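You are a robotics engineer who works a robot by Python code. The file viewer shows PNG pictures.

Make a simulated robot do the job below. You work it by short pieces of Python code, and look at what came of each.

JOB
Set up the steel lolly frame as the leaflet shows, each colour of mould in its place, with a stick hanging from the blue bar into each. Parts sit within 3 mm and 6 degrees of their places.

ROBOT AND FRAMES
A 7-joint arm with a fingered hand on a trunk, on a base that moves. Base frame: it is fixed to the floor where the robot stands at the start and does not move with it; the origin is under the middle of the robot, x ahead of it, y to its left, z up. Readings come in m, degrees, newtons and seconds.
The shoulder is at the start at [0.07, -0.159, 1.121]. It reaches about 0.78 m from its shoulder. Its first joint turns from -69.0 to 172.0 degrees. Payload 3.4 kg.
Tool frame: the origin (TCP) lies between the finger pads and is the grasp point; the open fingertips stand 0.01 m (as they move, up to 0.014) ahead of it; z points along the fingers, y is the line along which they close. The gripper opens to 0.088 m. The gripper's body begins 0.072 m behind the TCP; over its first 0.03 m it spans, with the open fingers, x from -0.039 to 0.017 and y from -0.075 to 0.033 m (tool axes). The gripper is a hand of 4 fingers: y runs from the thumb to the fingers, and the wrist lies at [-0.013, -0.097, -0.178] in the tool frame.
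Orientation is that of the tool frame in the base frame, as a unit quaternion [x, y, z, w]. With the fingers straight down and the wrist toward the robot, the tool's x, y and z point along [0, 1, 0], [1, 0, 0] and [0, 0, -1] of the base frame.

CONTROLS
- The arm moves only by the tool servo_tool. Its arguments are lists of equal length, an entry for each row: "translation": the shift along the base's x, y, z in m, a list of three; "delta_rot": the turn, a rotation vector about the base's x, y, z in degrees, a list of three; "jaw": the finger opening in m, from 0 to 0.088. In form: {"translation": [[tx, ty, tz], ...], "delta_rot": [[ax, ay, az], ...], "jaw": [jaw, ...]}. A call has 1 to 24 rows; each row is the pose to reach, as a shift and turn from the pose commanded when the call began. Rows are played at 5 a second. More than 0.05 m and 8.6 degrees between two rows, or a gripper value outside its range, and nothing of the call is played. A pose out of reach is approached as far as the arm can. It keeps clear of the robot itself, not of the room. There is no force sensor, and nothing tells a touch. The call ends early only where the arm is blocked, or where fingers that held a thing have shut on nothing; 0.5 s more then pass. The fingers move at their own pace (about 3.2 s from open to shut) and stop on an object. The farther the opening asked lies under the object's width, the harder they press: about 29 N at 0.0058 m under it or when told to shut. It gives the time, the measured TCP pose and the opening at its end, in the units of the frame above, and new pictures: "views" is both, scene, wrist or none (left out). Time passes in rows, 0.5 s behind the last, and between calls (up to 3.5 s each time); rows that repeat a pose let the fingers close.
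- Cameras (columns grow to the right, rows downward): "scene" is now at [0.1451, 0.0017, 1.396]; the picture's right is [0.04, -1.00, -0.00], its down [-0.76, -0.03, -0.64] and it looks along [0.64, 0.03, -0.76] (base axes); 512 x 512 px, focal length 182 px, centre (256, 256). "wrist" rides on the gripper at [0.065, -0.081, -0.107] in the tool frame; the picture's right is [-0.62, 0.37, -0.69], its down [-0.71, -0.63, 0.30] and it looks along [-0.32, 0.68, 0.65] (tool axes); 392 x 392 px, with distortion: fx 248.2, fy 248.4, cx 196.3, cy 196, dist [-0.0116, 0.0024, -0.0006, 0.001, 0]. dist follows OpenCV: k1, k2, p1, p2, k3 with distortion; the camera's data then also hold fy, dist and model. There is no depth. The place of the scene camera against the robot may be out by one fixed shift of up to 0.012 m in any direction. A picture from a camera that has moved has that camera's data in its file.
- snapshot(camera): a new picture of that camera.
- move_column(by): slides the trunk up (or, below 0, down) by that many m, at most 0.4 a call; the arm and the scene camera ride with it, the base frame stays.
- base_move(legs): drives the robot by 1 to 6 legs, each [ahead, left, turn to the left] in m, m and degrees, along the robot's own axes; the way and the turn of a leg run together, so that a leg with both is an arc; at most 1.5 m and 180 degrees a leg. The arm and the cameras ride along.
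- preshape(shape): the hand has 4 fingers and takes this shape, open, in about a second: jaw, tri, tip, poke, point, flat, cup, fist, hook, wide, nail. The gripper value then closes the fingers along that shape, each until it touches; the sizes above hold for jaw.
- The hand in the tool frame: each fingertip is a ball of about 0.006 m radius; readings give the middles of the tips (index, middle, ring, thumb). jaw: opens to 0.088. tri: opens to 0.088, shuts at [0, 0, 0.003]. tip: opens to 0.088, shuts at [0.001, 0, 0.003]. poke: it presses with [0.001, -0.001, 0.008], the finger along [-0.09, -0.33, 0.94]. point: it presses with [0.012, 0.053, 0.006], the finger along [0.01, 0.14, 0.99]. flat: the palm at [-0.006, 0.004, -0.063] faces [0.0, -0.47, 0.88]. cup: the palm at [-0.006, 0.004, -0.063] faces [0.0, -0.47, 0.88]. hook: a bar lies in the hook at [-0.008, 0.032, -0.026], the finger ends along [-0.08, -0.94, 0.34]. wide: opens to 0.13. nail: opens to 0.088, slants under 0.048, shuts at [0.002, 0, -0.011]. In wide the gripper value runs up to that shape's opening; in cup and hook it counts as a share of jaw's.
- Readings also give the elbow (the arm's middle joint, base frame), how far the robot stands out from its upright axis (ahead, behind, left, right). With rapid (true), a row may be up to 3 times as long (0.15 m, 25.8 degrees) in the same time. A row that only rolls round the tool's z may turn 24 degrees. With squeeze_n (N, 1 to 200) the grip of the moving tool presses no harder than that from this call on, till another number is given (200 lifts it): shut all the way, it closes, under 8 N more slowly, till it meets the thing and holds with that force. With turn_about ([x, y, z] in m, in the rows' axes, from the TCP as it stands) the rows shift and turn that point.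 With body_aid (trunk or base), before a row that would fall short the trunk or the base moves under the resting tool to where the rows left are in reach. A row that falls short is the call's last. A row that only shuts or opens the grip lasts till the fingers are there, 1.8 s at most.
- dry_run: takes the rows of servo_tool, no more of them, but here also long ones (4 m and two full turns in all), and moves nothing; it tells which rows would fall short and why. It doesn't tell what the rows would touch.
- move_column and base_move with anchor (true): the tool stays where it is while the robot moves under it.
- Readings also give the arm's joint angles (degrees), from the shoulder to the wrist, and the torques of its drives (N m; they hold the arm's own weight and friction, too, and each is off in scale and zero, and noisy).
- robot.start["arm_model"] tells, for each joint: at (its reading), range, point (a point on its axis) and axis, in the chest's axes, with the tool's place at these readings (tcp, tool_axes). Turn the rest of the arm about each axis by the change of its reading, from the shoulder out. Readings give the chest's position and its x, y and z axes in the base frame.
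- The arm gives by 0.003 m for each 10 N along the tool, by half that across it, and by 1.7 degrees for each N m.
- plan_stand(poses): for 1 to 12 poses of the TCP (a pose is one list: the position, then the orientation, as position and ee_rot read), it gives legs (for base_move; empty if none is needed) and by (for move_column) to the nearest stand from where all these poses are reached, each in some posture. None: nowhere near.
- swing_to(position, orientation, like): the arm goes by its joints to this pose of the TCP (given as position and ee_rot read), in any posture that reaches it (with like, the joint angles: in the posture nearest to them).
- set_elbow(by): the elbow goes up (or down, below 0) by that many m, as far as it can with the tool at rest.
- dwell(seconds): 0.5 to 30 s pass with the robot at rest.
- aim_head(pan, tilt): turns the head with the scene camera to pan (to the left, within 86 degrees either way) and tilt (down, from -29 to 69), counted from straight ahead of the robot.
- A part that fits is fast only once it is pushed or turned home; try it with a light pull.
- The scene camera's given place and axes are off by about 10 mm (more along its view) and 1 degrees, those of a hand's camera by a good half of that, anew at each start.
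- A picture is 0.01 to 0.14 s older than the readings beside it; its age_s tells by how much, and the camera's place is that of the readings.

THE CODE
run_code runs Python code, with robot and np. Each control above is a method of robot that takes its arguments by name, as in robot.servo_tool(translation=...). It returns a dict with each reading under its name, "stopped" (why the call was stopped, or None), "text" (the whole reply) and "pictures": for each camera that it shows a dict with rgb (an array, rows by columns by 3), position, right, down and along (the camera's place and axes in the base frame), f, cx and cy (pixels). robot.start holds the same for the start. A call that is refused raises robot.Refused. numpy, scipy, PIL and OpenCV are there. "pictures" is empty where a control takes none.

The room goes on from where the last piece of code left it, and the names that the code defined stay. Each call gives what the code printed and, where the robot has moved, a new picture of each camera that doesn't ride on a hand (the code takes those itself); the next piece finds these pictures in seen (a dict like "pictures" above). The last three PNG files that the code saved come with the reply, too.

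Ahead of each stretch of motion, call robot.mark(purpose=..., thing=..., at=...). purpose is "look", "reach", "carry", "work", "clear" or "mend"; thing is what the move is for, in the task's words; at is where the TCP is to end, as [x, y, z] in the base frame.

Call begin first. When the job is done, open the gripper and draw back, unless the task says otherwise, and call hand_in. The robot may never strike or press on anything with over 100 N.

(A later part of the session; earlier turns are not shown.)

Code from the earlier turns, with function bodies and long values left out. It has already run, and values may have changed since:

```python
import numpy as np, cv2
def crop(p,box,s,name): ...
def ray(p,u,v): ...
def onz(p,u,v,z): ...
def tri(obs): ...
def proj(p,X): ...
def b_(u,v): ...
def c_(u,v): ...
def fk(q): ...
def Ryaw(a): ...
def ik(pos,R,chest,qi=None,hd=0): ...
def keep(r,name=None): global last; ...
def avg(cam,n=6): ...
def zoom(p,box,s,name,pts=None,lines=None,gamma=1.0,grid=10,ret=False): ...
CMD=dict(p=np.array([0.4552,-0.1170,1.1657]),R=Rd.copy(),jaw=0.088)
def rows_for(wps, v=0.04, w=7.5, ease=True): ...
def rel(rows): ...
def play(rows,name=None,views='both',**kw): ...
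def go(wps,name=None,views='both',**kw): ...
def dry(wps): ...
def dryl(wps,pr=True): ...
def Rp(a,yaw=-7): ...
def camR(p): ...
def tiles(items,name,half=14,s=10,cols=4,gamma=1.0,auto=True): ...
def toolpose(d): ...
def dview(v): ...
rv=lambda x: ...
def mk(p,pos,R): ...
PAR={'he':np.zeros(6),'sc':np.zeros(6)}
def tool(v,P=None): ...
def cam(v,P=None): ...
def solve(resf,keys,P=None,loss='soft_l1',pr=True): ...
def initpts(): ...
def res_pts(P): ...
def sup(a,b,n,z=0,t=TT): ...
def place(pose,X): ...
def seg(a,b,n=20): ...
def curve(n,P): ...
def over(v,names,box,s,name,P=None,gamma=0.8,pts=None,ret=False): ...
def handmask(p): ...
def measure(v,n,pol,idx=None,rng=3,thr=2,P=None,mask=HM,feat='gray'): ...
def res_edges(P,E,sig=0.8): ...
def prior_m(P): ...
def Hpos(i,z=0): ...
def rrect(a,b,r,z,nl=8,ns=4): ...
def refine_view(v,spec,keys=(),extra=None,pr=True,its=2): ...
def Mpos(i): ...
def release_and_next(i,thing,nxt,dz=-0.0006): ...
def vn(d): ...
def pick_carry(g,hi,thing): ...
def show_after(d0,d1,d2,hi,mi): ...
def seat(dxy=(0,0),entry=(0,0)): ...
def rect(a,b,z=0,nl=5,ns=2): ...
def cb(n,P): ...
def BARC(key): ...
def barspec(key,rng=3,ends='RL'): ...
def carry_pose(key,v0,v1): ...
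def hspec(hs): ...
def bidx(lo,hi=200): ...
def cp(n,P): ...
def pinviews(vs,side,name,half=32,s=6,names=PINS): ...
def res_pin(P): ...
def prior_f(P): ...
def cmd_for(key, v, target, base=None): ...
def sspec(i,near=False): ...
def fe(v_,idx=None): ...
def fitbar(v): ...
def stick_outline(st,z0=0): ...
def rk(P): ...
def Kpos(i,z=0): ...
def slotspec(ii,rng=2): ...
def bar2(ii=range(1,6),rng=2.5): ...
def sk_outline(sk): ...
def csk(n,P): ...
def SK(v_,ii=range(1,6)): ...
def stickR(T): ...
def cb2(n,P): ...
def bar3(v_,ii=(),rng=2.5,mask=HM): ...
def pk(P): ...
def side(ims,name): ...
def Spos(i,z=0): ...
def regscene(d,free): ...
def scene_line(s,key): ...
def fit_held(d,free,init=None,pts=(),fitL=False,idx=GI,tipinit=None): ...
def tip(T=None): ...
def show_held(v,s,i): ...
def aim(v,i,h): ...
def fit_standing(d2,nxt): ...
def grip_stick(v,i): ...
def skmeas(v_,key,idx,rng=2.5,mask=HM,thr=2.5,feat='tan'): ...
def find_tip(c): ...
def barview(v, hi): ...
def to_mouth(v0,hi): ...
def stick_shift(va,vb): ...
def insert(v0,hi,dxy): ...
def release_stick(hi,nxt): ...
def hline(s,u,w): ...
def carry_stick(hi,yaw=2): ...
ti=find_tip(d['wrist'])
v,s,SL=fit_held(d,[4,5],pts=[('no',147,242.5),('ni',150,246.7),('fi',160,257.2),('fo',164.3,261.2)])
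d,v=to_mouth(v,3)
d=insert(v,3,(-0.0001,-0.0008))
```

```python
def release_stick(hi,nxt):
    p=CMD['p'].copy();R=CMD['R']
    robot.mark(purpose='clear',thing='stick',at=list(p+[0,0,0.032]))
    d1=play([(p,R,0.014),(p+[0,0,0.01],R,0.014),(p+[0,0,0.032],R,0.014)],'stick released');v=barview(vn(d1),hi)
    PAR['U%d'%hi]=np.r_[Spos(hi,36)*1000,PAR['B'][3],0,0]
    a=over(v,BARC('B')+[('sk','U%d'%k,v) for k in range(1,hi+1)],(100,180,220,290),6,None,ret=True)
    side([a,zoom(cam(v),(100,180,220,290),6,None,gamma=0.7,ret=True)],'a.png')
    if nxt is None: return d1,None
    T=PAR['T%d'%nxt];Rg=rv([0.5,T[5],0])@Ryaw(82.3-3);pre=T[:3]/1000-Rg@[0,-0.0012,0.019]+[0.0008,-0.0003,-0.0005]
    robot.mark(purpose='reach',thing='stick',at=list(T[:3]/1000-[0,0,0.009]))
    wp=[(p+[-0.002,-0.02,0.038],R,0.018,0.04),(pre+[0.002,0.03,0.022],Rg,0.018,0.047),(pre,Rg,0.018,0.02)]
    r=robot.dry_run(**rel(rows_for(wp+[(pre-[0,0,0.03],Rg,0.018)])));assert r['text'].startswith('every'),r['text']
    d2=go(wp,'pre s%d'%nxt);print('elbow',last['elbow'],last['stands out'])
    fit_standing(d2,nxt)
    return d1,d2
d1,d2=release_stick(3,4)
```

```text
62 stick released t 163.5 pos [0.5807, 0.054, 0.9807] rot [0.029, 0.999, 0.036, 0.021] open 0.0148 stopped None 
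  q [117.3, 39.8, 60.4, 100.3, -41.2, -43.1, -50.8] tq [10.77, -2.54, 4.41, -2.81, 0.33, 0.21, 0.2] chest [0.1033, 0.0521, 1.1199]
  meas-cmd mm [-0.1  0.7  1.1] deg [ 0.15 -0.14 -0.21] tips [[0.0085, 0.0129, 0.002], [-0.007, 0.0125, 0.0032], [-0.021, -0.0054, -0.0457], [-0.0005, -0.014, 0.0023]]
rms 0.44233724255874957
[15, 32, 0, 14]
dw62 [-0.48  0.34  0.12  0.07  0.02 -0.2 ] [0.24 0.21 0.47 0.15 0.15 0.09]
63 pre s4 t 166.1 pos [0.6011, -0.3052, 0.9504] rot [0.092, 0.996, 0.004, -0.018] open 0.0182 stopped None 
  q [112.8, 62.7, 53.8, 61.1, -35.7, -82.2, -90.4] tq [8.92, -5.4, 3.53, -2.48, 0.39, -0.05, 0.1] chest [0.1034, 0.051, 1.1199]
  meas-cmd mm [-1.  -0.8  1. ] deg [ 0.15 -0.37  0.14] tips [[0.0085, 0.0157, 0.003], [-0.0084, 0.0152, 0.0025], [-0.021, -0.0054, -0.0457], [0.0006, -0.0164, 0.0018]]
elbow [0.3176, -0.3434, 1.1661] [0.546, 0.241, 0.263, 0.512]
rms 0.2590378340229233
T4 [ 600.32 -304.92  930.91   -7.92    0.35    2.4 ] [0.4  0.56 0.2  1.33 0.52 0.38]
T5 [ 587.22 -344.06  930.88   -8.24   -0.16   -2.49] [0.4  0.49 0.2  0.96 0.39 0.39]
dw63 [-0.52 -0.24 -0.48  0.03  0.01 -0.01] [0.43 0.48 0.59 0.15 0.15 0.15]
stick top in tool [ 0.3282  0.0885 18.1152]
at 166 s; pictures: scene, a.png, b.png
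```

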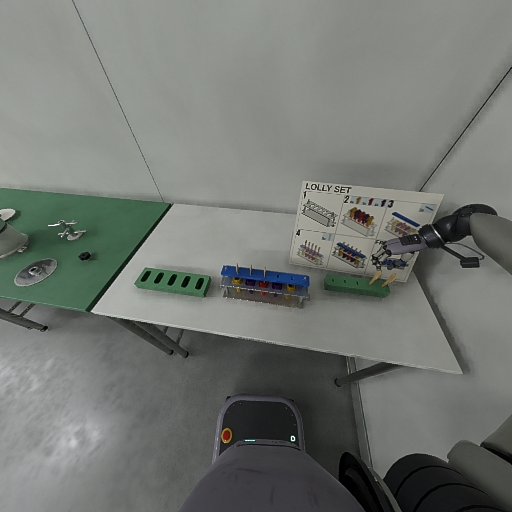

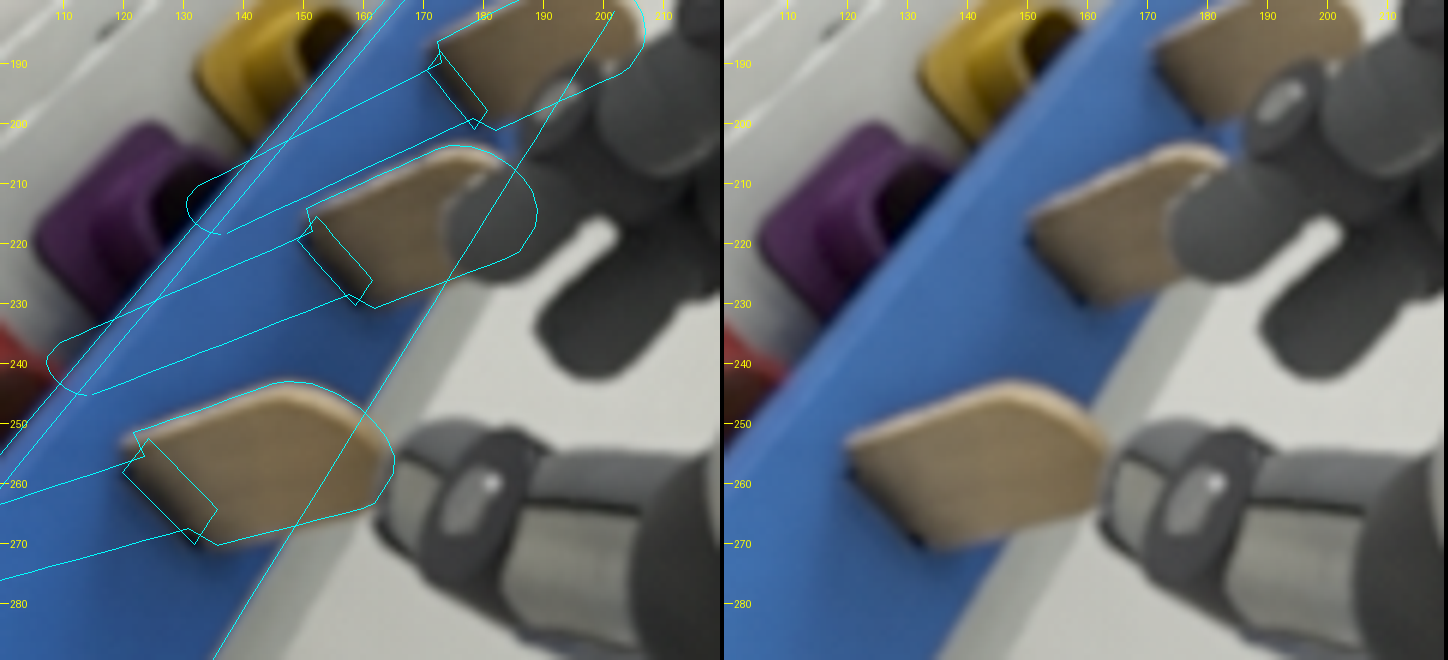

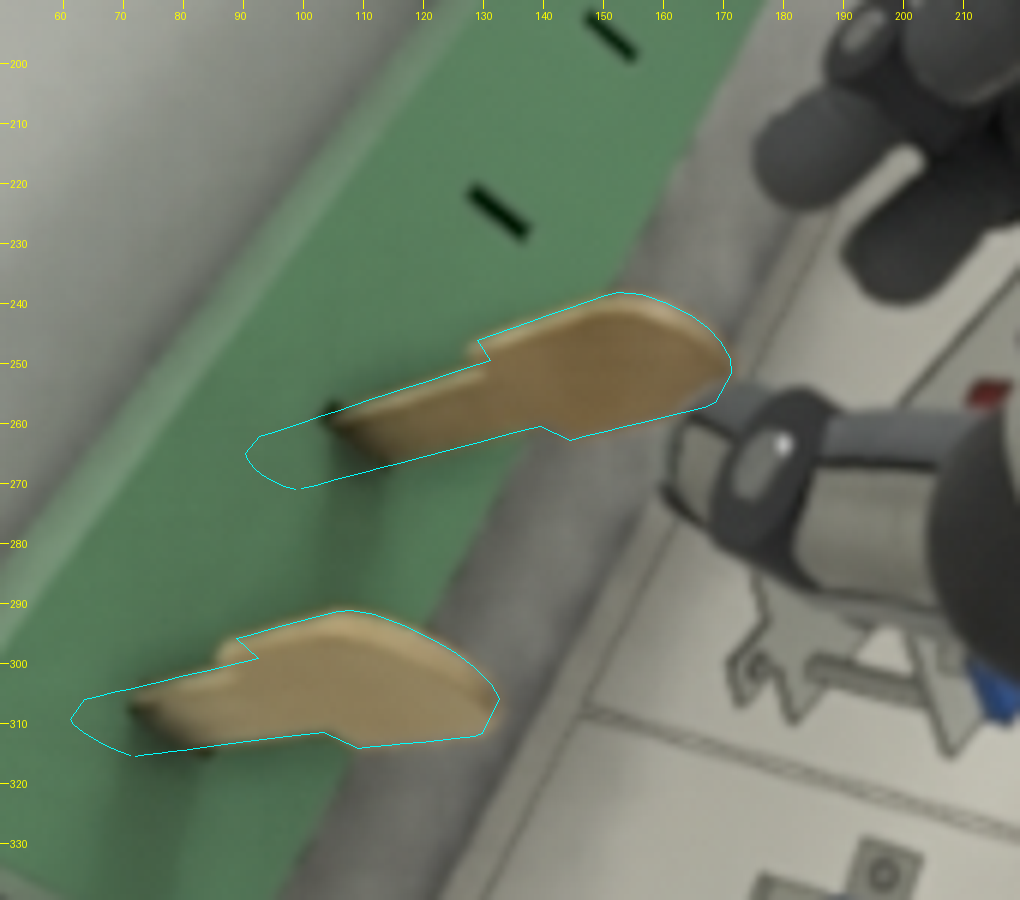

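```python
PAR['sk'][2]=36.5
d=grip_stick(vn(d2),4)
```

```text
64 grip s4 t 169.1 pos [0.5997, -0.3031, 0.9224] rot [0.093, 0.996, 0.003, -0.018] open 0.0 stopped None 
  q [109.9, 63.0, 53.1, 62.1, -34.9, -78.9, -92.4] tq [9.21, -4.39, 3.66, -2.39, 0.36, -0.05, 0.15] chest [0.1032, 0.0511, 1.1199]
  meas-cmd mm [-1.3 -0.3  0.1] deg [ 0.03 -0.36  0.03] tips [[0.0069, 0.0025, 0.0039], [-0.0081, 0.0046, 0.0023], [-0.0209, -0.0055, -0.051], [-0.0001, -0.0064, 0.0021]]
at 169 s; pictures: scene, a.png
```

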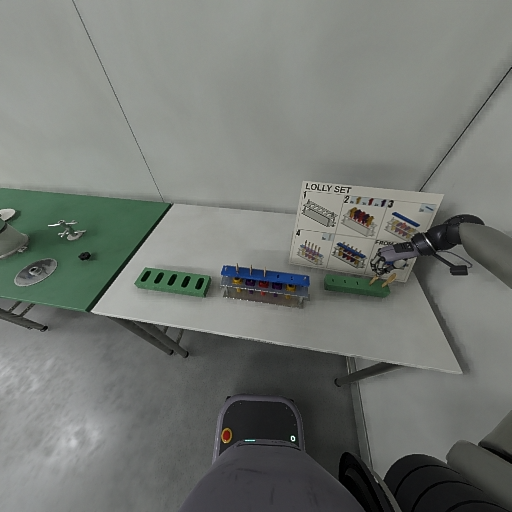

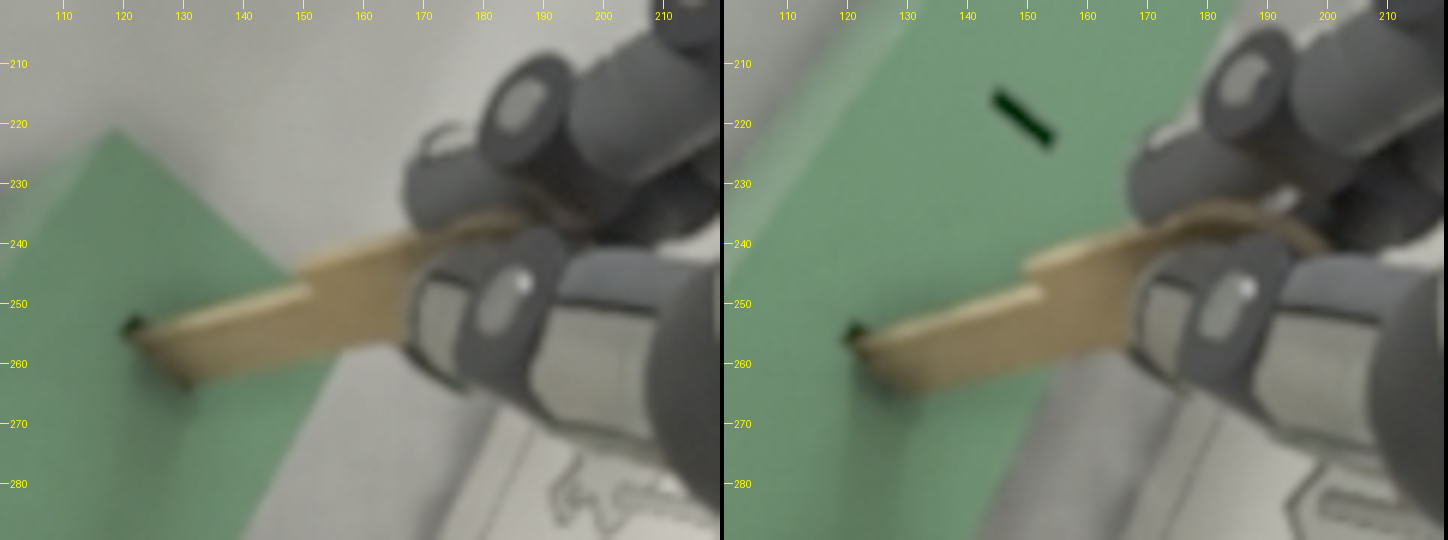

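```python
d=carry_stick(4,yaw=4);v=barview(vn(d),4);ti=find_tip(d['wrist']);print(ti)
v,s,SL=fit_held(d,[5],init=[0,0],tipinit=ti)
show_held(v,s,4)
zoom(cam(v),(85,230,185,300),12,'b.png',gamma=0.7)
```

```text
65 above slot 4 t 172.8 pos [0.5764, 0.0092, 1.0352] rot [0.096, 0.995, 0.018, 0.01] open 0.0 stopped None 
  q [126.8, 46.6, 59.5, 102.6, -42.6, -50.5, -41.3] tq [9.13, -2.84, 4.08, -2.77, 0.26, 0.43, 0.1] chest [0.1038, 0.0517, 1.1197]
  meas-cmd mm [ 1.3 -0.5 -0.3] deg [-0.06 -0.34  0.07] tips [[0.0069, 0.0025, 0.0039], [-0.0081, 0.0046, 0.0023], [-0.0209, -0.0042, -0.0535], [-0.0001, -0.0064, 0.0021]]
rms 0.31881961019327004
[26, 38, 0, 14]
dw65 [ 0.31 -0.38  0.19 -0.01 -0.05 -0.16] [0.32 0.29 0.53 0.13 0.14 0.08]
[np.float64(103.0), np.float64(272.1829268292683)]
scene reg [-0.05  0.02 -0.22 -0.   -0.04  0.01] [[0.2, 0.5]]
rms 0.30503846679071256
n 36 1 G [ 575.87    6.73 1044.64   -5.32   -1.85   -1.46] [0.7  0.63 0.7  2.26 0.41 0.49] finger yaw 8.5 sk [  4.99   8.47  36.5  108.5    2.48] grip in tool [-0.7 -2.   2.8]
tip - slot (mm) [ 3.54 -6.53 12.69]
at 173 s; pictures: scene, a.png, b.png
```

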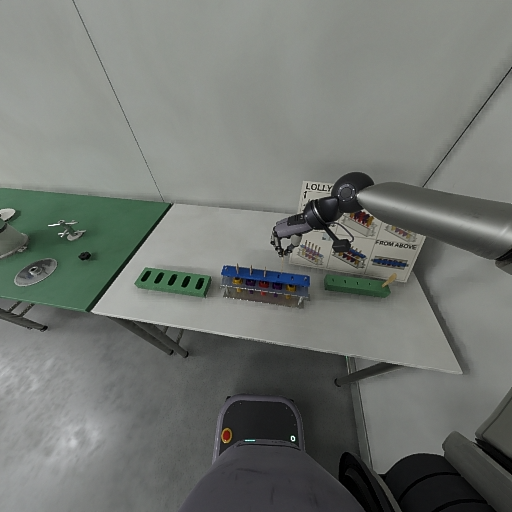

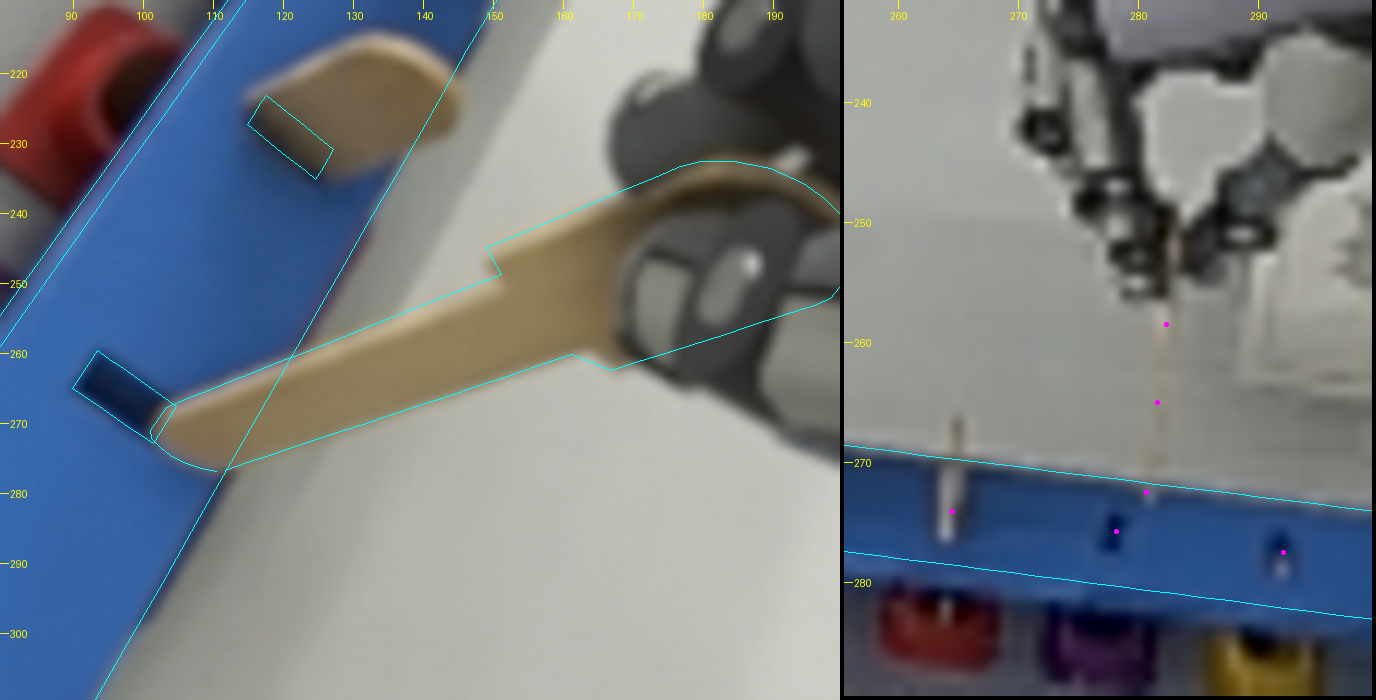

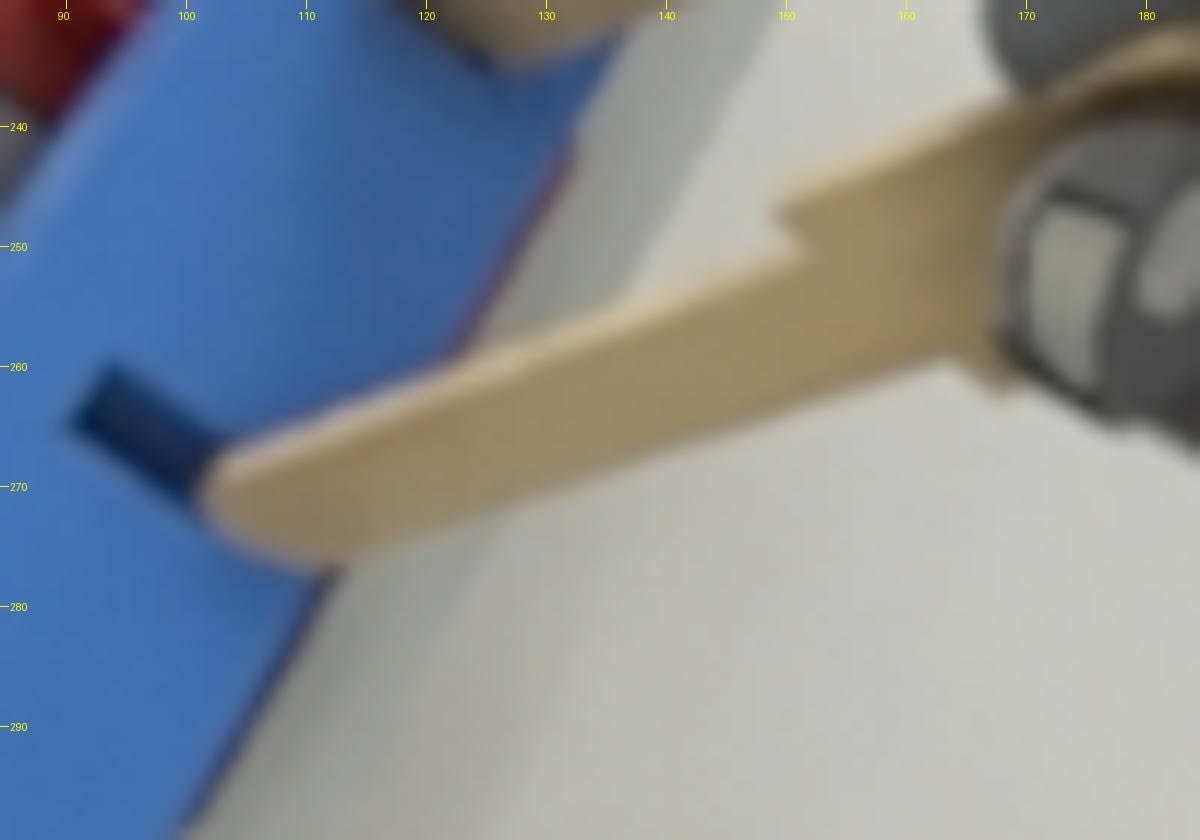

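```python
v,s,SL=fit_held(d,[5],pts=[('no',148.7,247.5),('ni',151.8,251),('fi',163.2,259.4),('fo',167.7,262.6)]);print((tip()-Spos(4))*1000)
d,v=to_mouth(v,4)
```

```text
scene reg [-0.05  0.02 -0.21 -0.   -0.04  0.  ] [[0.2, 0.5]]
rms 0.4269276060368129
n 36 1 G [ 576.67    7.43 1045.38   -6.33   -2.33   -0.88] [0.54 0.46 0.66 1.43 0.27 0.34] finger yaw 8.5 sk [  4.99   8.47  36.5  108.5    2.48] grip in tool [-1.2 -1.2  2.1]
[ 3.235  -6.729  13.4525]
66 at slot 4 t 173.9 pos [0.5743, 0.0124, 1.0253] rot [0.103, 0.994, 0.034, 0.001] open 0.0 stopped None 
  q [125.1, 47.5, 59.3, 103.6, -41.9, -48.1, -41.9] tq [9.25, -2.74, 4.41, -2.58, 0.32, 0.43, 0.13] chest [0.1037, 0.0515, 1.1197]
  meas-cmd mm [ 0.9 -0.1  0.6] deg [-0.47 -0.34  0.06] tips [[0.0069, 0.0025, 0.0039], [-0.0081, 0.0046, 0.0023], [-0.0209, -0.0042, -0.0535], [-0.0001, -0.0064, 0.0021]]
rms 0.5034810735960615
[24, 38, 0, 14]
dw66 [ 0.86 -0.65  0.49 -0.05 -0.1  -0.05] [0.34 0.27 0.56 0.14 0.15 0.08]
scene reg [-0.05  0.   -0.26  0.01 -0.03  0.08] [[0.2, 0.6]]
tip - slot (mm) [0.47 0.11 3.18]
[ 575.3471   10.3497 1035.2126   -6.9009   -0.2588   -0.1197]
at 174 s; pictures: scene, a.png
```

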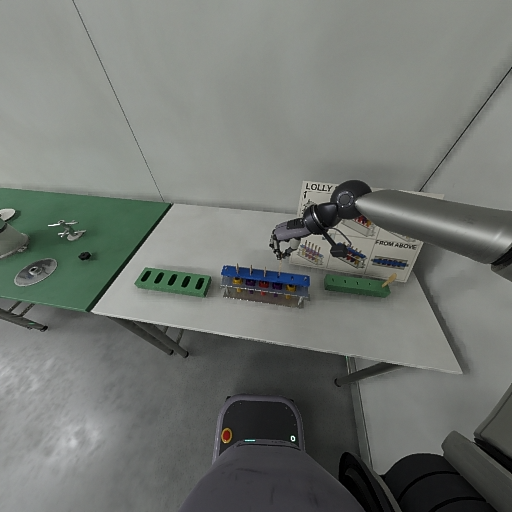

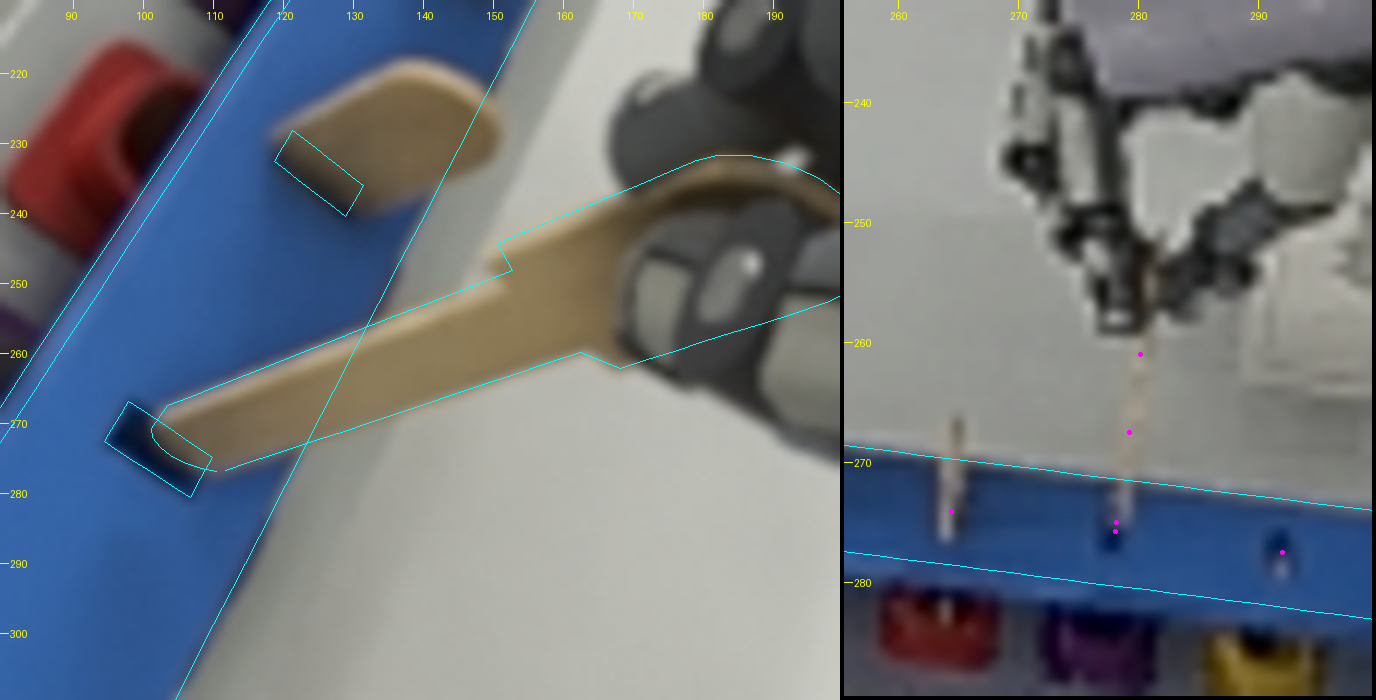

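```python
d=insert(v,4,(-0.0004,0.0006))
```

```text
67 in slot t 175.5 pos [0.5733, 0.0132, 1.0081] rot [0.104, 0.994, 0.035, 0.002] open 0.0 stopped None 
  q [122.6, 48.0, 59.8, 104.6, -44.1, -46.4, -41.5] tq [9.39, -2.48, 4.09, -2.4, 0.27, 0.35, 0.15] chest [0.1031, 0.0511, 1.1201]
  meas-cmd mm [ 0.3  0.1 -0.5] deg [-0.36 -0.47 -0.05] tips [[0.0083, 0.0022, 0.003], [-0.0081, 0.0046, 0.0023], [-0.0209, -0.0042, -0.0535], [-0.0001, -0.0064, 0.0021]]
shift [0 1] 0.986146867275238
68 stick down t 177.5 pos [0.5727, 0.0134, 0.9502] rot [0.104, 0.994, 0.035, 0.002] open 0.0 stopped None 
  q [117.0, 47.4, 56.3, 105.7, -46.8, -39.0, -44.5] tq [9.0, -2.44, 3.79, -1.55, 0.24, 0.22, 0.16] chest [0.1031, 0.051, 1.1201]
  meas-cmd mm [-0.3  0.3  0.6] deg [-0.36 -0.47 -0.05] tips [[0.0083, 0.0022, 0.003], [-0.0081, 0.0046, 0.0023], [-0.0209, -0.0042, -0.0535], [-0.0001, -0.0064, 0.0021]]
at 178 s; pictures: scene, a.png, b.png
```

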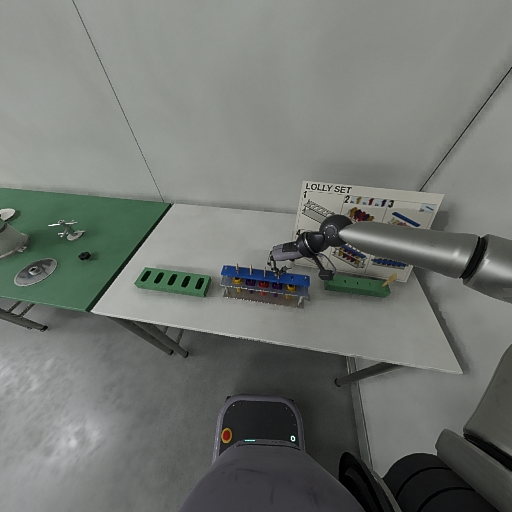

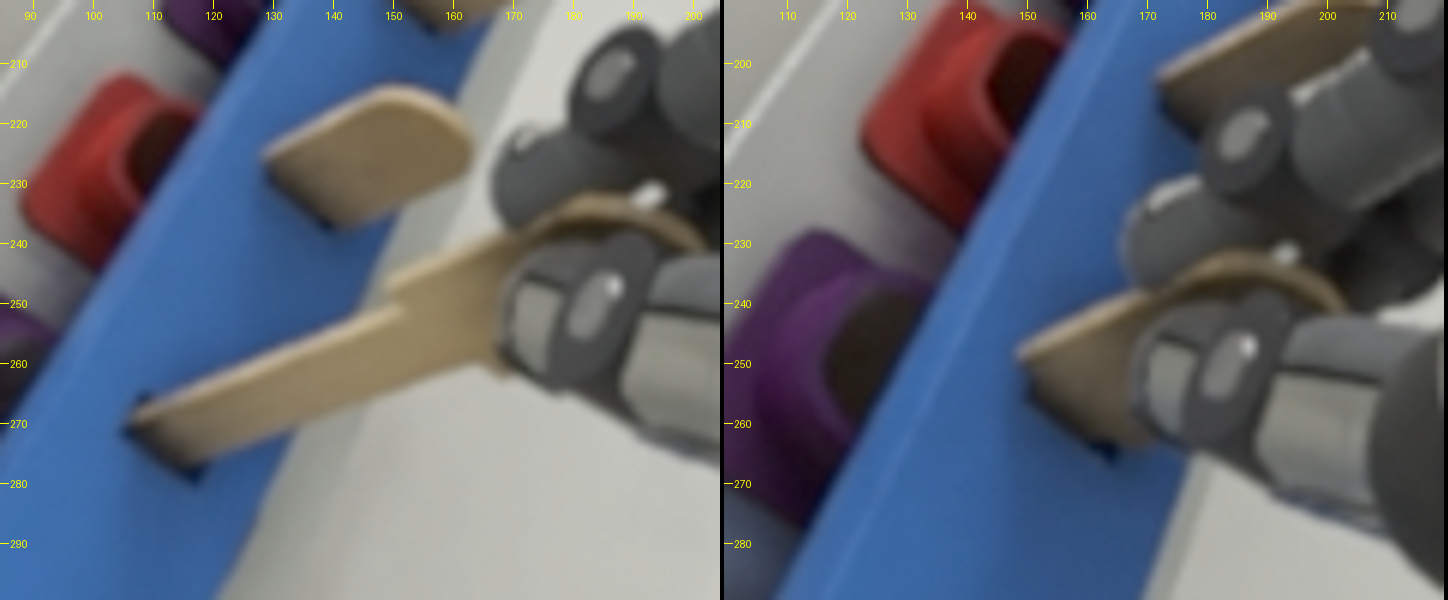

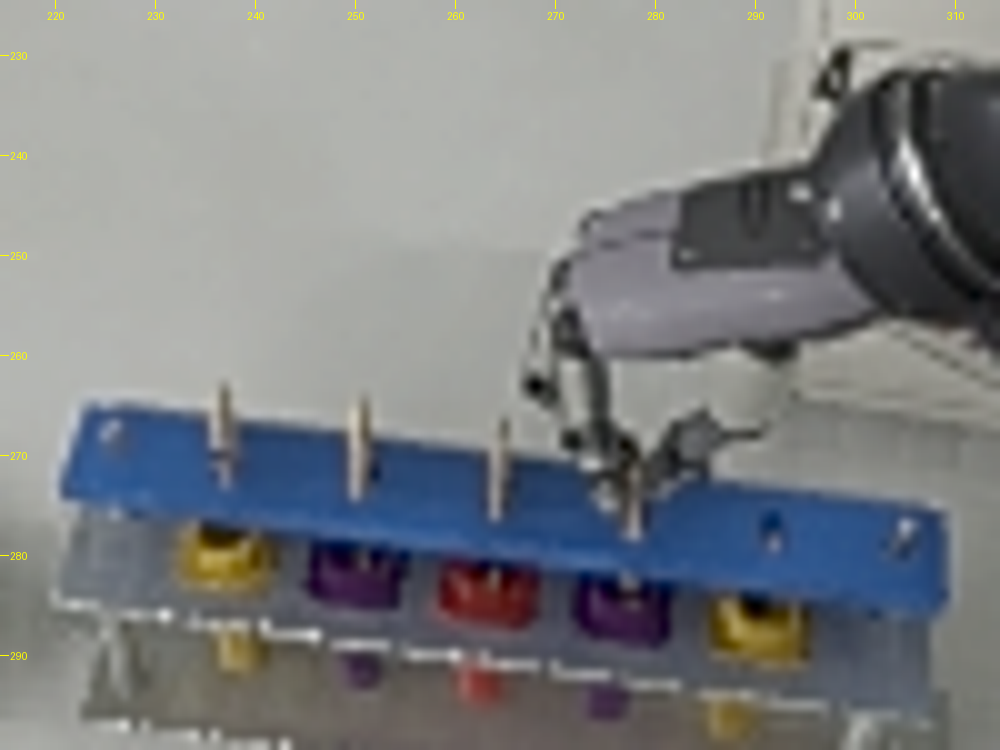

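```python
d1,d2=release_stick(4,5)
```

```text
69 stick released t 179.5 pos [0.5715, 0.0131, 0.9814] rot [0.104, 0.994, 0.035, 0.002] open 0.0147 stopped None 
  q [120.9, 48.0, 57.4, 105.7, -44.9, -42.8, -43.0] tq [10.1, -3.38, 4.27, -2.5, 0.32, 0.25, 0.21] chest [0.103, 0.0511, 1.1201]
  meas-cmd mm [-1.5 -0.  -0.2] deg [-0.36 -0.47 -0.05] tips [[0.0085, 0.0126, 0.003], [-0.0081, 0.0127, 0.0031], [-0.0216, -0.0066, -0.0471], [0.0, -0.0144, 0.0024]]
rms 0.3618245668601889
[16, 38, 0, 14]
dw69 [ 0.46  0.02  0.5  -0.01 -0.04  0.01] [0.26 0.19 0.51 0.14 0.15 0.08]
70 pre s5 t 182.1 pos [0.5863, -0.3442, 0.9492] rot [0.092, 0.996, 0.008, 0.021] open 0.0183 stopped None 
  q [114.3, 68.4, 54.0, 60.9, -37.4, -82.8, -96.4] tq [8.17, -5.03, 3.5, -2.14, 0.31, 0.06, 0.1] chest [0.1026, 0.0507, 1.1207]
  meas-cmd mm [-1.1 -0.9 -0.2] deg [0.18 0.01 0.15] tips [[0.0076, 0.0148, 0.0027], [-0.0086, 0.0153, 0.0029], [-0.0216, -0.0066, -0.0471], [0.0004, -0.0165, 0.0016]]
elbow [0.2941, -0.3591, 1.157] [0.523, 0.241, 0.263, 0.553]
rms 0.16896226680605056
T5 [ 587.31 -343.84  930.9    -8.36   -0.29   -2.51] [0.43 0.59 0.2  1.33 0.53 0.38]
dw70 [-0.12 -0.08 -0.17  0.    0.01  0.  ] [0.48 0.53 0.54 0.15 0.15 0.15]
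stick top in tool [ 0.2336 -0.058  18.002 ]
at 182 s; pictures: scene, a.png, b.png
```

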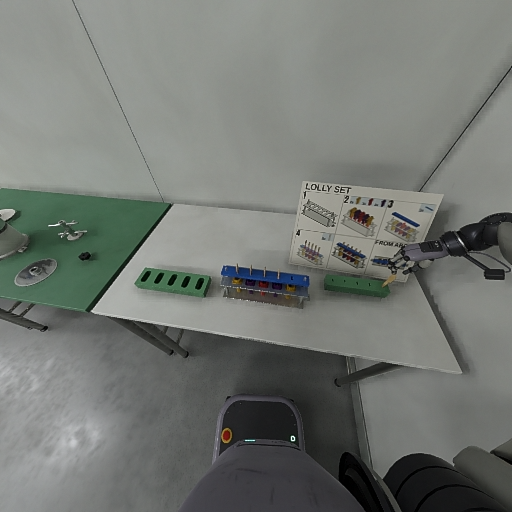

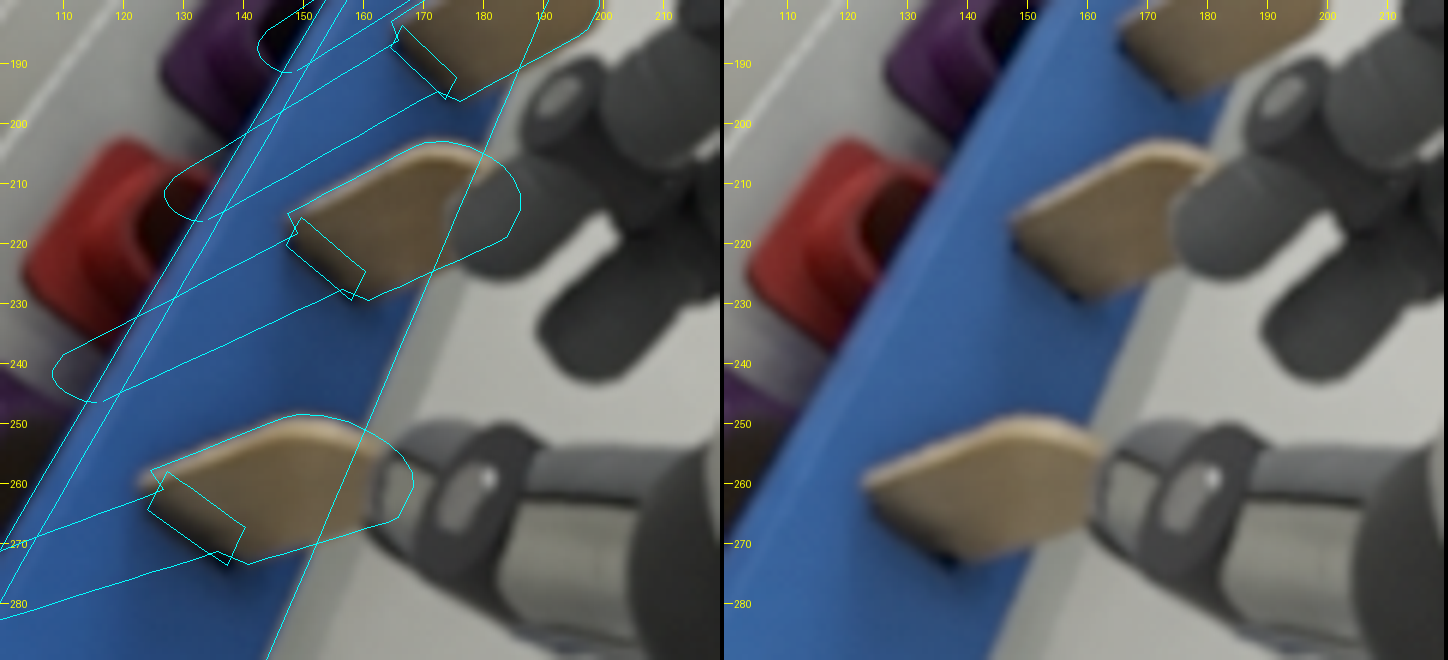

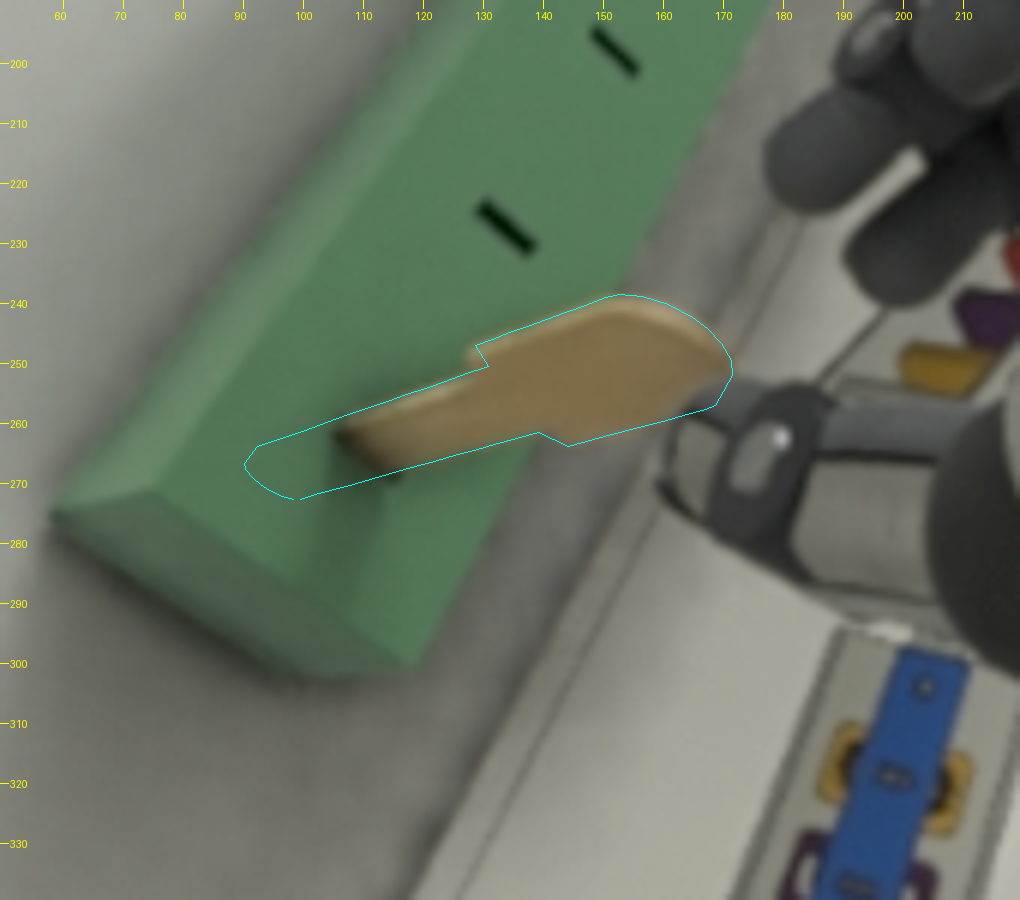

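```python
d=grip_stick(vn(d2),5)
```

```text
71 grip s5 t 185.3 pos [0.5884, -0.3427, 0.9229] rot [0.092, 0.996, 0.007, 0.021] open 0.0 stopped None 
  q [110.7, 68.0, 53.2, 60.7, -35.8, -79.7, -99.0] tq [8.64, -4.88, 3.6, -2.14, 0.38, -0.1, 0.19] chest [0.1027, 0.0508, 1.1207]
  meas-cmd mm [-0.2 -0.8  0.5] deg [0.07 0.02 0.15] tips [[0.0067, 0.0063, 0.003], [-0.0077, 0.0046, 0.0034], [-0.0214, -0.0065, -0.0515], [0.0001, -0.0046, 0.0024]]
at 185 s; pictures: scene, a.png
```

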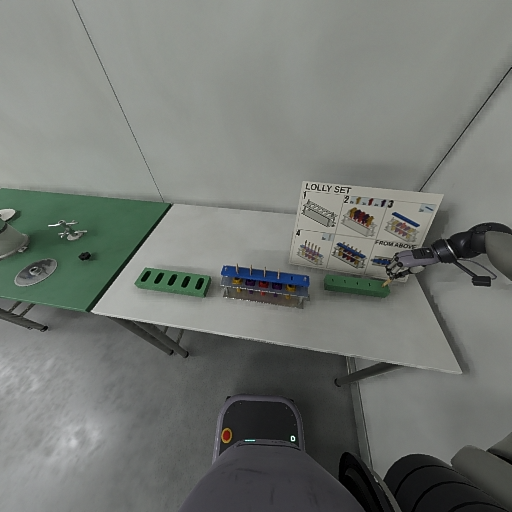

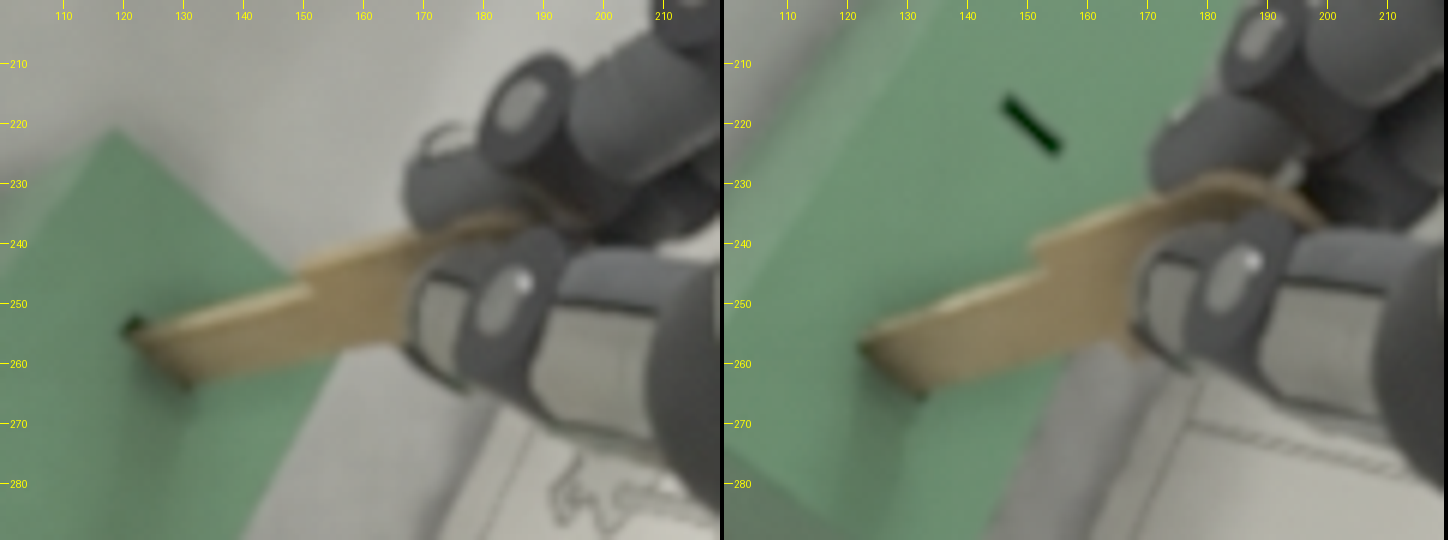

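```python
d=carry_stick(5,yaw=-2);v=vn(d)
def barview(v,hi):
    sp=[x for x in bar3(v,[]) if x[0][2]!='L']
    refine_view(v,sp);return v
v=barview(v,5);ti=find_tip(d['wrist']);print(ti)
v,s,SL=fit_held(d,[],init=[0,0],tipinit=ti)
show_held(v,s,5)
zoom(cam(v),(85,230,185,300),12,'b.png',gamma=0.7)
over(v,BARC('B'),(20,100,250,380),4,'c.png')
```

```text
72 above slot 5 t 188.8 pos [0.5689, -0.0334, 1.034] rot [0.046, 0.999, 0.019, 0.011] open 0.0 stopped None 
  q [125.2, 52.8, 61.0, 101.2, -40.7, -58.5, -52.0] tq [8.82, -4.14, 4.14, -2.44, 0.3, 0.36, 0.1] chest [0.1029, 0.0523, 1.1207]
  meas-cmd mm [-1.  -1.4 -1.6] deg [ 0.12 -0.35 -0.18] tips [[0.0067, 0.0063, 0.003], [-0.0075, 0.0042, 0.0044], [-0.0214, -0.0042, -0.0541], [0.0006, -0.005, 0.0031]]
rms 0.5232045100439534
[23, 40, 8]
dw72 [ 0.37 -0.11  0.31 -0.01 -0.05 -0.05] [0.32 0.31 0.56 0.13 0.14 0.08]
[np.float64(103.0), np.float64(265.94444444444446)]
scene reg [-0.08 -0.03 -0.04  0.01 -0.06 -0.1 ] []
rms 0.6696370142474848
n 36 8 G [ 569.83  -33.99 1044.2   -13.43   -0.01    0.12] [0.61 0.61 0.7  2.92 0.43 0.45] finger yaw -8.5 sk [  4.99   8.47  36.5  108.5    2.48] grip in tool [ 0.3 -0.8  2.6]
tip - slot (mm) [-0.31 -2.   12.15]
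at 189 s; pictures: scene, a.png, b.png, c.png
```

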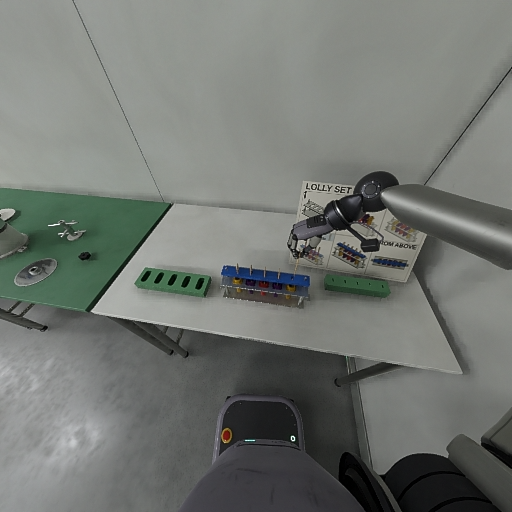

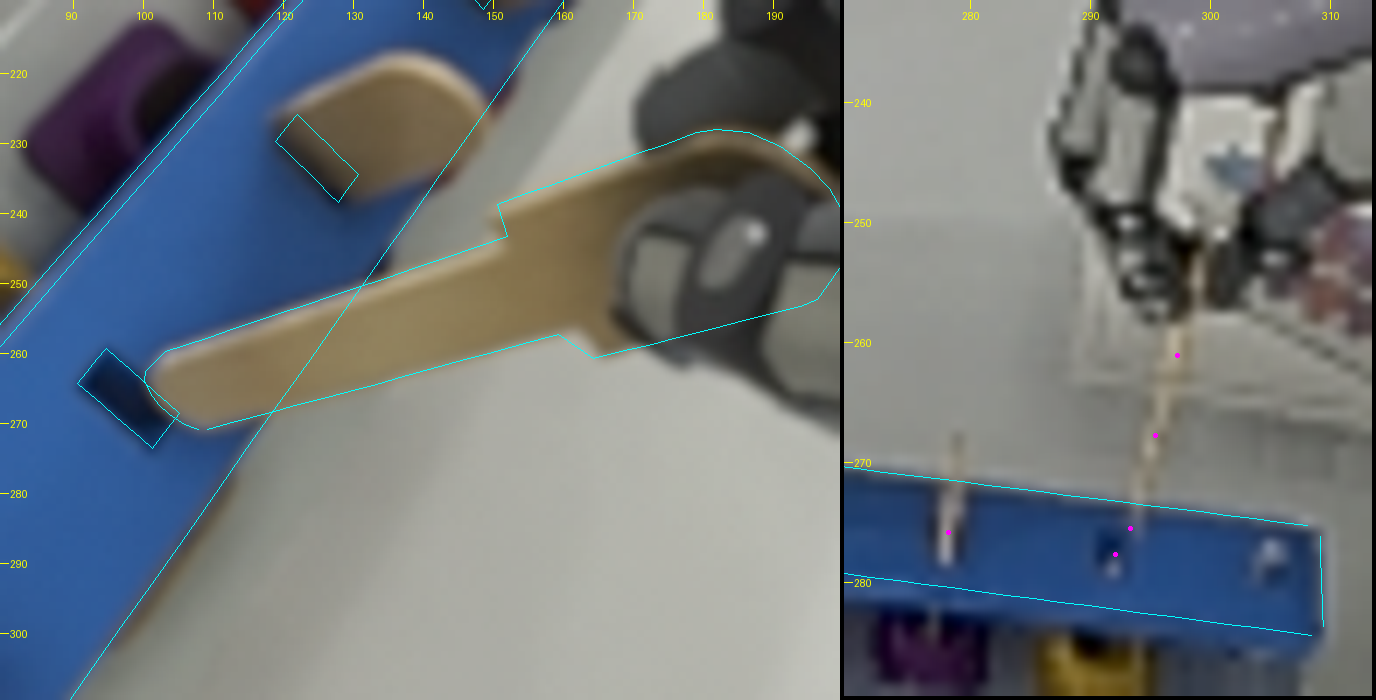

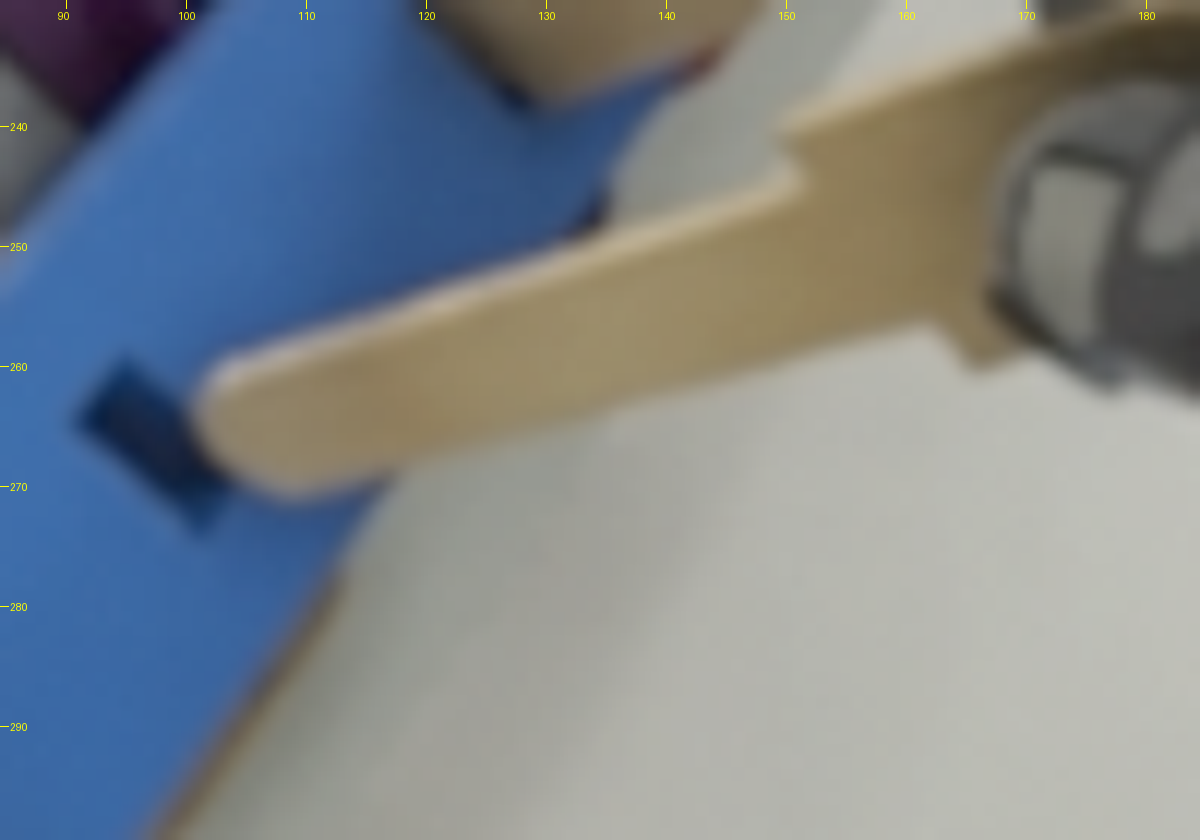

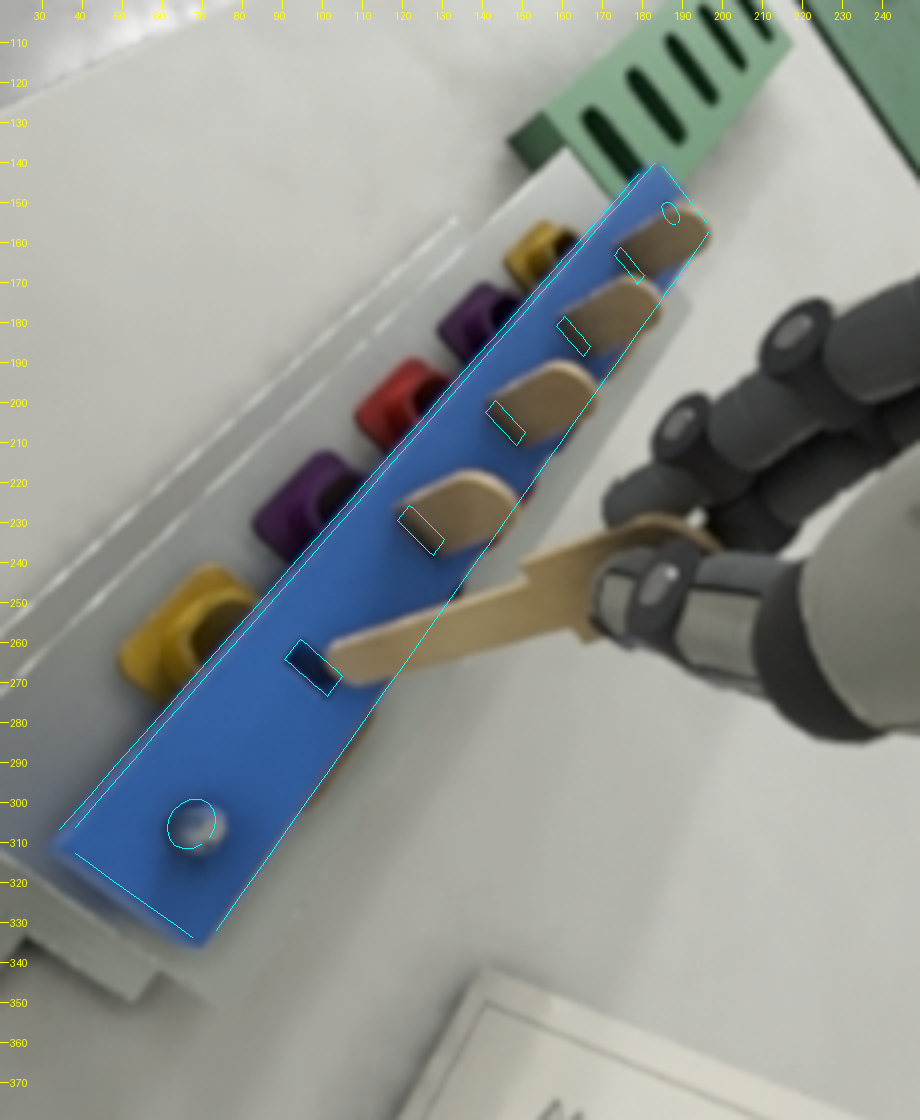

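```python
v,s,SL=fit_held(d,[],pts=[('no',149,241),('ni',151.7,245.3),('fi',161.8,256.6),('fo',165.5,260.6)]);print((tip()-Spos(5))*1000)
d,v=to_mouth(v,5)
```

```text
scene reg [-0.08 -0.03 -0.05  0.01 -0.05 -0.09] []
rms 0.6790959096768753
n 36 8 G [ 570.33  -33.4  1045.16  -12.5    -0.5     0.53] [0.44 0.46 0.58 1.58 0.28 0.31] finger yaw -8.5 sk [  4.99   8.47  36.5  108.5    2.48] grip in tool [-0.1 -0.3  1.6]
[-0.5828 -2.341  13.116 ]
73 at slot 5 t 190.3 pos [0.57, -0.0311, 1.0249] rot [-0.003, 1.0, 0.021, 0.012] open 0.0 stopped None 
  q [122.4, 51.8, 62.1, 99.5, -39.1, -60.1, -58.5] tq [9.05, -4.11, 4.45, -2.78, 0.39, 0.16, 0.11] chest [0.1028, 0.052, 1.1207]
  meas-cmd mm [ 0.4 -0.6 -0. ] deg [-0.22 -0.08  0.04] tips [[0.0067, 0.0068, 0.0033], [-0.0075, 0.0042, 0.0044], [-0.0212, -0.0034, -0.0559], [0.0006, -0.005, 0.0031]]
rms 0.6947337436901444
[19, 40, 7]
dw73 [ 0.07 -0.16  0.11  0.01 -0.02 -0.16] [0.29 0.3  0.54 0.14 0.14 0.08]
scene reg [-0.07 -0.03 -0.13  0.01 -0.04 -0.07] []
tip - slot (mm) [-0.29  0.42  3.31]
[ 569.853   -31.1337 1035.358    -7.1639   -0.2323    0.1281]
at 190 s; pictures: scene, a.png
```

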